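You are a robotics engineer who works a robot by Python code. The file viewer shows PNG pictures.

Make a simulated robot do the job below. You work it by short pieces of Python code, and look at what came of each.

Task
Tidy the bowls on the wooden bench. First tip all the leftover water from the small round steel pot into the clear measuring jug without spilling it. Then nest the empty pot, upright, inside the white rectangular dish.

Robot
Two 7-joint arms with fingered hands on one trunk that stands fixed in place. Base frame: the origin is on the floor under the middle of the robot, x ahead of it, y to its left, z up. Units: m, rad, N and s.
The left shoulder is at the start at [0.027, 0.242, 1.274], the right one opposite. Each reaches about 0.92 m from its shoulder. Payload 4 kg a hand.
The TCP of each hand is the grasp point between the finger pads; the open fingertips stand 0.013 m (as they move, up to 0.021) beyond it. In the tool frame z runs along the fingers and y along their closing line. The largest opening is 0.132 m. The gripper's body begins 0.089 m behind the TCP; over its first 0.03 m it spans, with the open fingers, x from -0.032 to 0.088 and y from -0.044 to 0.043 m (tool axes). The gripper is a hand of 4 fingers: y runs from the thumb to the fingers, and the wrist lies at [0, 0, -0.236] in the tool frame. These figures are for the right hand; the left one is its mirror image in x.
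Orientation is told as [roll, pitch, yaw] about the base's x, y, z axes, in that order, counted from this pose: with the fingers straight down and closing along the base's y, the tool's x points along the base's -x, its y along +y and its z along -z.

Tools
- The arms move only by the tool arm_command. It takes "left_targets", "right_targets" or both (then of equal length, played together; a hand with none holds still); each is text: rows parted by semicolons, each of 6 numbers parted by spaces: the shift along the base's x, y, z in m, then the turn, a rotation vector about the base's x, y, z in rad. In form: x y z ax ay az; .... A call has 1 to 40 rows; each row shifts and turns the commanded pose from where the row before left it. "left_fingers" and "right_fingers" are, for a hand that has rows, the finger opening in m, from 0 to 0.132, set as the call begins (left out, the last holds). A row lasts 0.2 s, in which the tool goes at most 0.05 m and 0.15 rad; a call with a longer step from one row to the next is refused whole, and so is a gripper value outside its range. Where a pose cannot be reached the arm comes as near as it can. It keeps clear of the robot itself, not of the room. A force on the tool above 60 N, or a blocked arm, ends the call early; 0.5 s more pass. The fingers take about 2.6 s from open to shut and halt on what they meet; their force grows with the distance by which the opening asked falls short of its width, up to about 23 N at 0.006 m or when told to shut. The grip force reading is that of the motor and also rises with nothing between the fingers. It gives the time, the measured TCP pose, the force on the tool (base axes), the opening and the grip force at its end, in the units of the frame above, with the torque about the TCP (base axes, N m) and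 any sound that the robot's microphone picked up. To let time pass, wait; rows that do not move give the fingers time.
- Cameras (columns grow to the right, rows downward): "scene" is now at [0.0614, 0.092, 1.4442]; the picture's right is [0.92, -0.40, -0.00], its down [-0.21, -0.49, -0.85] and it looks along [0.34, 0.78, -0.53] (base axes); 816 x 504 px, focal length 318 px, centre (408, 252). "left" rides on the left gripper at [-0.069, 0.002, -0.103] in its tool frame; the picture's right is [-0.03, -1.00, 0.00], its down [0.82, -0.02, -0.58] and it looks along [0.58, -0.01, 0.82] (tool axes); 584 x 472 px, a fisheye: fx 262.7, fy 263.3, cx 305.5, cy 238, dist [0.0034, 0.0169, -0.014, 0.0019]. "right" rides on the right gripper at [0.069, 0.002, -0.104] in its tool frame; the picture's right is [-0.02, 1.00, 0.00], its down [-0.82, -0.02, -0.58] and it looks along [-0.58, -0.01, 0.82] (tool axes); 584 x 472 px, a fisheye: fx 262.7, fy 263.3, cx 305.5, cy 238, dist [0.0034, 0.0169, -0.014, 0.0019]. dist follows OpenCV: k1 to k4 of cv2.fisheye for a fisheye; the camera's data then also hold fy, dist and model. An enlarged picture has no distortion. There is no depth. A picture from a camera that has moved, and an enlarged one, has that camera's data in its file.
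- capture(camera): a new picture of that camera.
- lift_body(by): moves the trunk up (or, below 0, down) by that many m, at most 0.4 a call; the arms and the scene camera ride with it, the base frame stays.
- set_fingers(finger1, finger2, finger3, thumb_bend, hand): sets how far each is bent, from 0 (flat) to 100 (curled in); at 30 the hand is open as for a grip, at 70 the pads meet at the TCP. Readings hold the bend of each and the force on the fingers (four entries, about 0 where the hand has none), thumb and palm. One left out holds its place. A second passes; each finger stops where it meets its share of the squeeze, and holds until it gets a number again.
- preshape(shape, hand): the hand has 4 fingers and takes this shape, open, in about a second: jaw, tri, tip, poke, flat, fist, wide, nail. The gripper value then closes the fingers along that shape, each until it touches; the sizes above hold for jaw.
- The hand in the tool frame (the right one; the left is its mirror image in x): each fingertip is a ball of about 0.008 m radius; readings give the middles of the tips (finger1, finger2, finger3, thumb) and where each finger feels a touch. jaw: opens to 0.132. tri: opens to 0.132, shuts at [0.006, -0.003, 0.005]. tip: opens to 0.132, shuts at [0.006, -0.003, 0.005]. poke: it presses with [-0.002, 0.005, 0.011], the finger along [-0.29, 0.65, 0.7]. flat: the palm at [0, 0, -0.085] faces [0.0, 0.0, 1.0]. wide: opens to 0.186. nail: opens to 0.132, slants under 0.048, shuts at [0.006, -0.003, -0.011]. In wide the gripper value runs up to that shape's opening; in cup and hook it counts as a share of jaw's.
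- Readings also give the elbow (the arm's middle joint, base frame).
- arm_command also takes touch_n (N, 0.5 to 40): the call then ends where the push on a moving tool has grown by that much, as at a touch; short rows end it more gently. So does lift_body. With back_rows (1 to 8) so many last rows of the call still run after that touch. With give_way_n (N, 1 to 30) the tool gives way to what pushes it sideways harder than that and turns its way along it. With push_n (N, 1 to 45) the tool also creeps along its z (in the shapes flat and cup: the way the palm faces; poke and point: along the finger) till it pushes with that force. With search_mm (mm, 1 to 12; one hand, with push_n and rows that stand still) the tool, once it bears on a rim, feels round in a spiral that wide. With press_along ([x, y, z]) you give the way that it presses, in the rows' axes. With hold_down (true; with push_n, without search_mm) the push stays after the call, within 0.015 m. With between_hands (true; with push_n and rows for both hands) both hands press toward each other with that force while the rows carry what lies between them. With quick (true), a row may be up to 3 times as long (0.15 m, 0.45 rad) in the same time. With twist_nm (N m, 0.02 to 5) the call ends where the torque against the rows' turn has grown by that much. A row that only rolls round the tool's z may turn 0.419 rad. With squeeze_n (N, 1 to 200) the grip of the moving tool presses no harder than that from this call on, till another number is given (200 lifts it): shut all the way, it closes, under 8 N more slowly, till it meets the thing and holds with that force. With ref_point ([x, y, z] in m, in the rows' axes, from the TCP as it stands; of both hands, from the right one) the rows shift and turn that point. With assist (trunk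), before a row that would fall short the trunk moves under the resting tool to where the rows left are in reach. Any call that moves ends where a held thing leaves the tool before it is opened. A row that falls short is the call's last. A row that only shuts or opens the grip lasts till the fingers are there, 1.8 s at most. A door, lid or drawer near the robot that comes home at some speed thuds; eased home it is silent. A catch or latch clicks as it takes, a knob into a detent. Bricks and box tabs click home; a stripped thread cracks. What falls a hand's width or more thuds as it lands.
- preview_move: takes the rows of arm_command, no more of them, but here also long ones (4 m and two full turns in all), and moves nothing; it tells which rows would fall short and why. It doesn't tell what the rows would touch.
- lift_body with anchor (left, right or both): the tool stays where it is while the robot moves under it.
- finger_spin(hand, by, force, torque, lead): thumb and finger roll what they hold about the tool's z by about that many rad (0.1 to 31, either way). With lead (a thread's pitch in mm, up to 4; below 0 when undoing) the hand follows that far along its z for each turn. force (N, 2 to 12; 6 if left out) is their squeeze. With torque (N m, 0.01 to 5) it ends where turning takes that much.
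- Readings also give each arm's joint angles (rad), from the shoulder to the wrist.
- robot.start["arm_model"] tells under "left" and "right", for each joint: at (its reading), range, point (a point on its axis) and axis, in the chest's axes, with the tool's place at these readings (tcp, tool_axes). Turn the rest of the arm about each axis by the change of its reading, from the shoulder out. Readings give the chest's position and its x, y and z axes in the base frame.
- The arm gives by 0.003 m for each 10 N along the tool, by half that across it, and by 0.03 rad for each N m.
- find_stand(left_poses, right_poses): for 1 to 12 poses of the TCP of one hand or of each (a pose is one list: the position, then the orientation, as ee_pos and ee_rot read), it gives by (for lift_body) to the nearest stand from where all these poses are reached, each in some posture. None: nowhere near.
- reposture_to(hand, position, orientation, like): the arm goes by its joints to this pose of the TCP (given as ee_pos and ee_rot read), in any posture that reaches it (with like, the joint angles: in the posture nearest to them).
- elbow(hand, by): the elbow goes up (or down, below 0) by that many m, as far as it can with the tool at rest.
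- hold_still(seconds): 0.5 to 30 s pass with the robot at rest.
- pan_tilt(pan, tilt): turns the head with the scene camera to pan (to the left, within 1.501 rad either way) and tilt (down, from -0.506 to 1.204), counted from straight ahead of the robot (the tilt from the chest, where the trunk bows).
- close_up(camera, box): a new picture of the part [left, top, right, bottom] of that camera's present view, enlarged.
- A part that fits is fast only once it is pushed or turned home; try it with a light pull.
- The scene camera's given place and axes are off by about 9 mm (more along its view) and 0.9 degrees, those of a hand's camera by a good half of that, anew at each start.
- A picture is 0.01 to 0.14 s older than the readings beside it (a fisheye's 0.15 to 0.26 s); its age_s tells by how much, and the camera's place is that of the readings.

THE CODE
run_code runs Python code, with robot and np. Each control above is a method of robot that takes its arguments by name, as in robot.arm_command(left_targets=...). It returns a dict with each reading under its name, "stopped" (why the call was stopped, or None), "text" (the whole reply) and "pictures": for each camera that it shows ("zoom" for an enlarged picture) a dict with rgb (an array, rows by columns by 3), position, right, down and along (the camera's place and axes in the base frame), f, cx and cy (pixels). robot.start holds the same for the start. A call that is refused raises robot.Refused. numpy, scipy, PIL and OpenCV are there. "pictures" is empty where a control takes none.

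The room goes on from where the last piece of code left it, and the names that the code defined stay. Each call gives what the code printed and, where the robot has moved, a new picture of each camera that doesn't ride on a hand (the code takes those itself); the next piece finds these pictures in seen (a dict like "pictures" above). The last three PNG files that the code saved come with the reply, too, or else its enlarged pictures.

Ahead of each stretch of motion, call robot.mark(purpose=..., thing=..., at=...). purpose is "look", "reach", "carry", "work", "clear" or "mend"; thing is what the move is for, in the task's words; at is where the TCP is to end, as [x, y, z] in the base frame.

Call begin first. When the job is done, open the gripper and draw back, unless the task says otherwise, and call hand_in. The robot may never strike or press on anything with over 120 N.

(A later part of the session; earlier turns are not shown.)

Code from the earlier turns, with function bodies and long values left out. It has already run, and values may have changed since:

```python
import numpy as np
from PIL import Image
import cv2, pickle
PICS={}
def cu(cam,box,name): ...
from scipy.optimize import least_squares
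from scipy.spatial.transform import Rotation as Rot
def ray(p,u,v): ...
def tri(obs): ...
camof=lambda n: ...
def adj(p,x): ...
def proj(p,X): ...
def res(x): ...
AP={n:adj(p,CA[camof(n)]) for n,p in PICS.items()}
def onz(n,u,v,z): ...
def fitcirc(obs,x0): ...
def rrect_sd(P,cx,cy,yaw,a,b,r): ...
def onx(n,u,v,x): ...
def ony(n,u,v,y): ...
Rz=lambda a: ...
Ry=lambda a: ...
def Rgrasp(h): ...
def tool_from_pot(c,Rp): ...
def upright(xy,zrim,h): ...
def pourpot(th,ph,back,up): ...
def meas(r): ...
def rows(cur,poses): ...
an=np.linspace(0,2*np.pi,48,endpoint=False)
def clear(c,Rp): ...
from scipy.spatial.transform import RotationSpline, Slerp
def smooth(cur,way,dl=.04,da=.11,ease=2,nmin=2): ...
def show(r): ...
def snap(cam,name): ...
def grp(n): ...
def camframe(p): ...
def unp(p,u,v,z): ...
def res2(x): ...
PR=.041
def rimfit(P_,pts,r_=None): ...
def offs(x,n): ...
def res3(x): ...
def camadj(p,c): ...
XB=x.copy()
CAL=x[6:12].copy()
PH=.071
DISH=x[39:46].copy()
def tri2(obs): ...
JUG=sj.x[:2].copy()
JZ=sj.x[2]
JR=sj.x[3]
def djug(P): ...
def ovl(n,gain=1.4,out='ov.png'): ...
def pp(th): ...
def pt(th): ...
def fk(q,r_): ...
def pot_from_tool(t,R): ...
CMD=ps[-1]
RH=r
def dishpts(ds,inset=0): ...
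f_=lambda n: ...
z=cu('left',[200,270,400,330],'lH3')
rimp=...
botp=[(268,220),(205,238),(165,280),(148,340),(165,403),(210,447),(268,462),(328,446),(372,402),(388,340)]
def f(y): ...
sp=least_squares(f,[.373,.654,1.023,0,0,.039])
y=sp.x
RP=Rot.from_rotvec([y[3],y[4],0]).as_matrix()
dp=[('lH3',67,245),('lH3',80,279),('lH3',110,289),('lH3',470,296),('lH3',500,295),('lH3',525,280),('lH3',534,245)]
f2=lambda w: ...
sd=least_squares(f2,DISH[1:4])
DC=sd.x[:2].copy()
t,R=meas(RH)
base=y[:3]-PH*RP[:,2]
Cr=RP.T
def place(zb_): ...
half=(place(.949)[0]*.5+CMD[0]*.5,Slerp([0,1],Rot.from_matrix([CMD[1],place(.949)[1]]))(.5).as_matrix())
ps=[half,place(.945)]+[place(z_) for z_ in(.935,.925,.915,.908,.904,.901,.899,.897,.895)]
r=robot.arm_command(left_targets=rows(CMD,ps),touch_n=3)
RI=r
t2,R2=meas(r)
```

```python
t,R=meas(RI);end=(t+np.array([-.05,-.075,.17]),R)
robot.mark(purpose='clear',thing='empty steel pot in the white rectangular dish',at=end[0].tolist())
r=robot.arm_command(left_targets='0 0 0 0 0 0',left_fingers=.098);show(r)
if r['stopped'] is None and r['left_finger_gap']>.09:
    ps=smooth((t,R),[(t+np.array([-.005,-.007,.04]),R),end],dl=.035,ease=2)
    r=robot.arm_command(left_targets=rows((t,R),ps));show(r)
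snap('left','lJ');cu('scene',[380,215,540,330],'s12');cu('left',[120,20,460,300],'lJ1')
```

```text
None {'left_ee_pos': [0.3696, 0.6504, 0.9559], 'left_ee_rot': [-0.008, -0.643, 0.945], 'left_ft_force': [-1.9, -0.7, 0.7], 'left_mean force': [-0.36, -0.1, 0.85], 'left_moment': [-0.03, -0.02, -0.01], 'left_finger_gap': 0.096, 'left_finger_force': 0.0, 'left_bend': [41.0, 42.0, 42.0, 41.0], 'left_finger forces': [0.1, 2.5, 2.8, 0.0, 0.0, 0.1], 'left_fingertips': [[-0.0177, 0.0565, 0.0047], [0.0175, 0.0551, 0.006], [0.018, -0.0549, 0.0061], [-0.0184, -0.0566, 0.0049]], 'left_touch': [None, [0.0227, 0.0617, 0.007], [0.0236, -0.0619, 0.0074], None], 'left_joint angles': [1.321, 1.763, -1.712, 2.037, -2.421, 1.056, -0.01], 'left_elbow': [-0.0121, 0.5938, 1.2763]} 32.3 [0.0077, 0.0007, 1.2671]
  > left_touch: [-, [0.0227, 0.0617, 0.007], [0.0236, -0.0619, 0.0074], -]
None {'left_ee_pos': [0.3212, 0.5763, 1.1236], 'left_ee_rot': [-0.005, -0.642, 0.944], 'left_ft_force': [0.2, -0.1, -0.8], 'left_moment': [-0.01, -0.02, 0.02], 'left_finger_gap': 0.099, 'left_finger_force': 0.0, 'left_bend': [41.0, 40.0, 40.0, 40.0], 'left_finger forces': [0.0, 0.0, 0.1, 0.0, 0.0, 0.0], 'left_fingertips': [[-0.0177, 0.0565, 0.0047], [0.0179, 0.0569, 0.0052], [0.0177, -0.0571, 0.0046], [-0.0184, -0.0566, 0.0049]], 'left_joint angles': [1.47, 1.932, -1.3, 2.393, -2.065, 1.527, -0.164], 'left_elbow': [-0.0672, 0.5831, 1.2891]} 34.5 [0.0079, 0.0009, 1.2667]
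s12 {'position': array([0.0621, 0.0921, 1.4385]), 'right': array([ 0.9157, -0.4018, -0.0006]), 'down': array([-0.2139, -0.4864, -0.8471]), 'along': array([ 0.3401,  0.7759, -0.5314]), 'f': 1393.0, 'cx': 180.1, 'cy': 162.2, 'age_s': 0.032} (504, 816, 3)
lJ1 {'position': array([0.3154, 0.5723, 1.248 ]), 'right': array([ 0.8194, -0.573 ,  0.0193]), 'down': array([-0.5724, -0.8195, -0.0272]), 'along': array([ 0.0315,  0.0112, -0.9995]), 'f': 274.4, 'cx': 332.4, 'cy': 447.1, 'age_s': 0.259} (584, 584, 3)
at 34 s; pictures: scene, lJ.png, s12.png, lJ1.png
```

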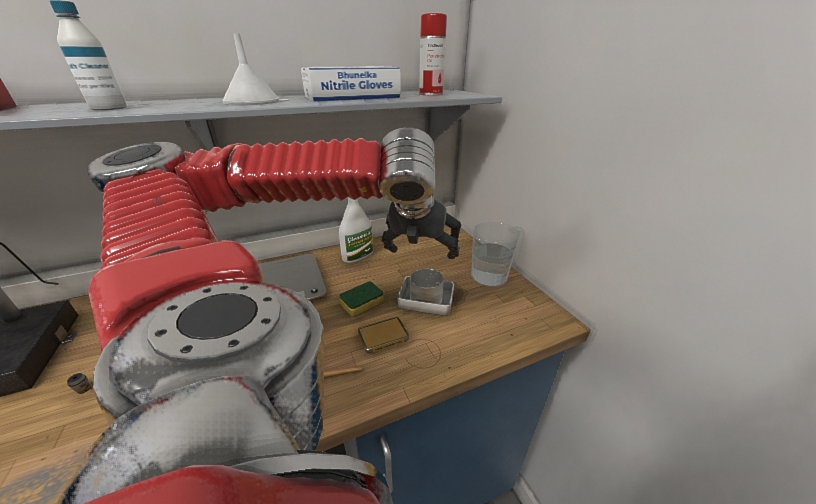

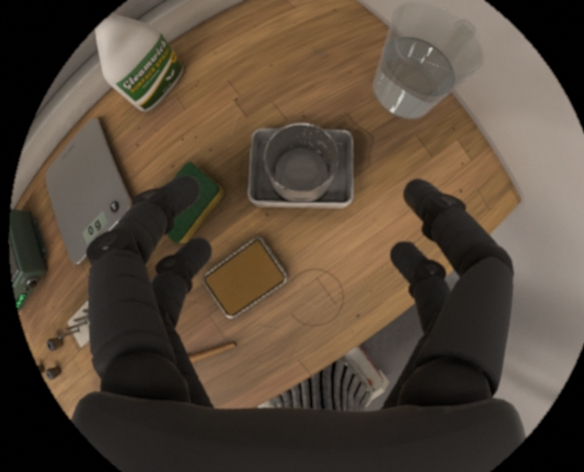

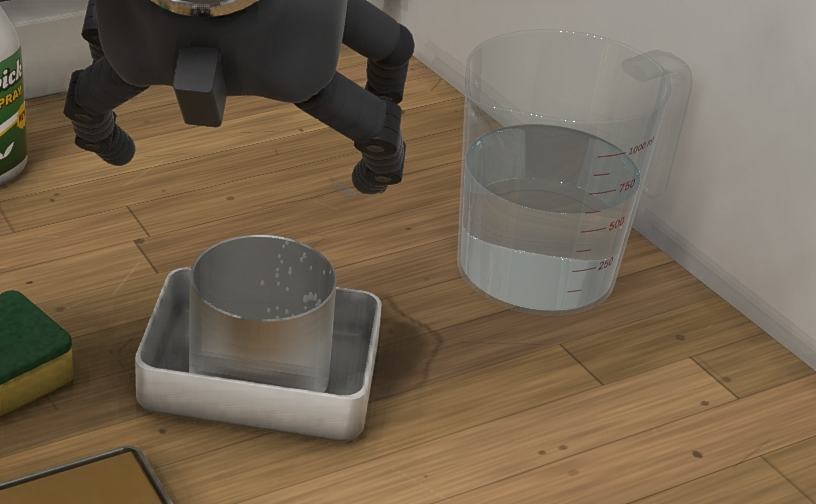

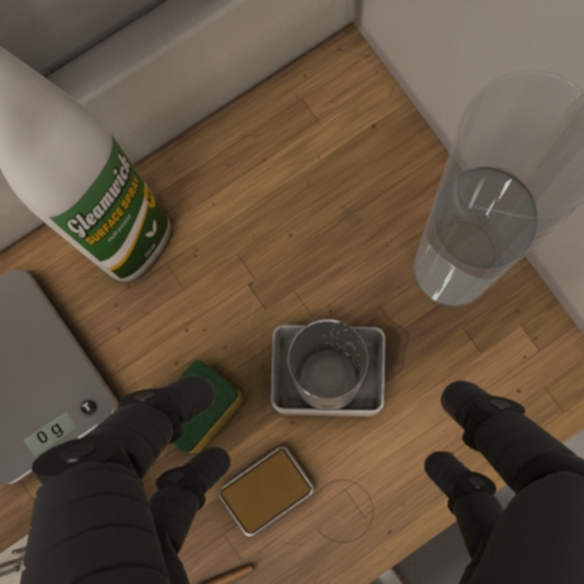

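```python
z=cu('scene',[385,205,600,350],'s13');A_=adj(z,XB[:6]);im=z['rgb'].copy()
for P in(dishpts(DISH),np.c_[JUG[0]+JR*np.cos(an),JUG[1]+JR*np.sin(an),JZ+0*an]):
    for u in proj(A_,P):cv2.circle(im,(int(u[0]),int(u[1])),1,(0,255,0),-1)
Image.fromarray(im).save('ov.png')
cu('left',[235,105,370,220],'lJ2');cu('left',[330,0,500,140],'lJ3')
```

```text
s13 {'position': array([0.0621, 0.0921, 1.4385]), 'right': array([ 0.9157, -0.4018, -0.0006]), 'down': array([-0.2139, -0.4864, -0.8471]), 'along': array([ 0.3401,  0.7759, -0.5314]), 'f': 1104.8, 'cx': 114.3, 'cy': 163.4, 'age_s': 0.032} (504, 816, 3)
lJ2 {'position': array([0.3154, 0.5723, 1.248 ]), 'right': array([ 0.8194, -0.573 ,  0.0193]), 'down': array([-0.5724, -0.8195, -0.0272]), 'along': array([ 0.0315,  0.0112, -0.9995]), 'f': 1014.8, 'cx': 305.3, 'cy': 614.0, 'age_s': 0.259} (584, 584, 3)
lJ3 {'position': array([0.3154, 0.5723, 1.248 ]), 'right': array([ 0.8194, -0.573 ,  0.0193]), 'down': array([-0.5724, -0.8195, -0.0272]), 'along': array([ 0.0315,  0.0112, -0.9995]), 'f': 285.4, 'cx': -28.1, 'cy': 611.8, 'age_s': 0.259} (584, 584, 3)
at 34 s; pictures: ov.png, lJ2.png, lJ3.png
```

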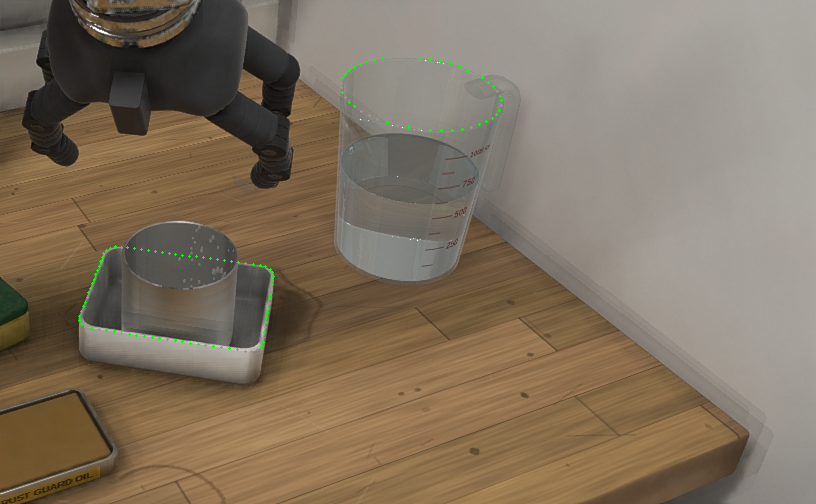

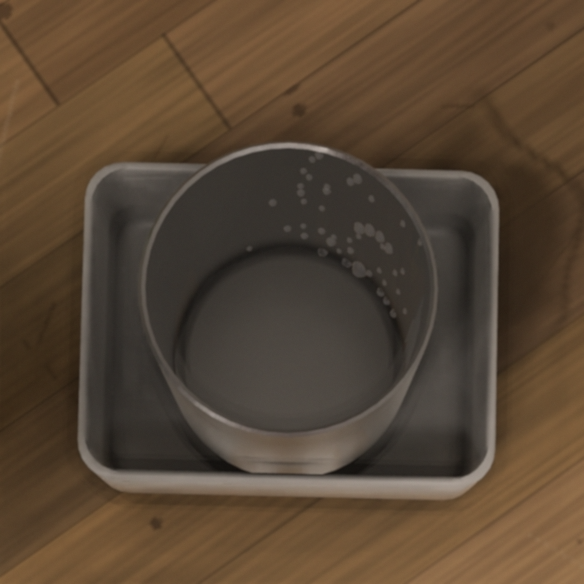

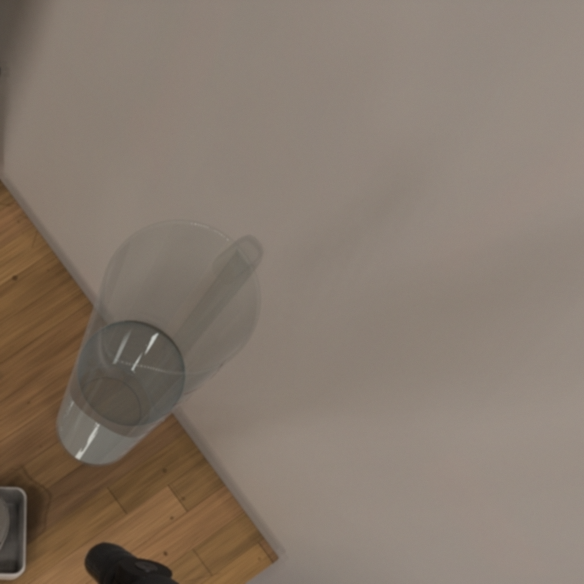

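Request:
hand_in()

```text
Handed in.
```

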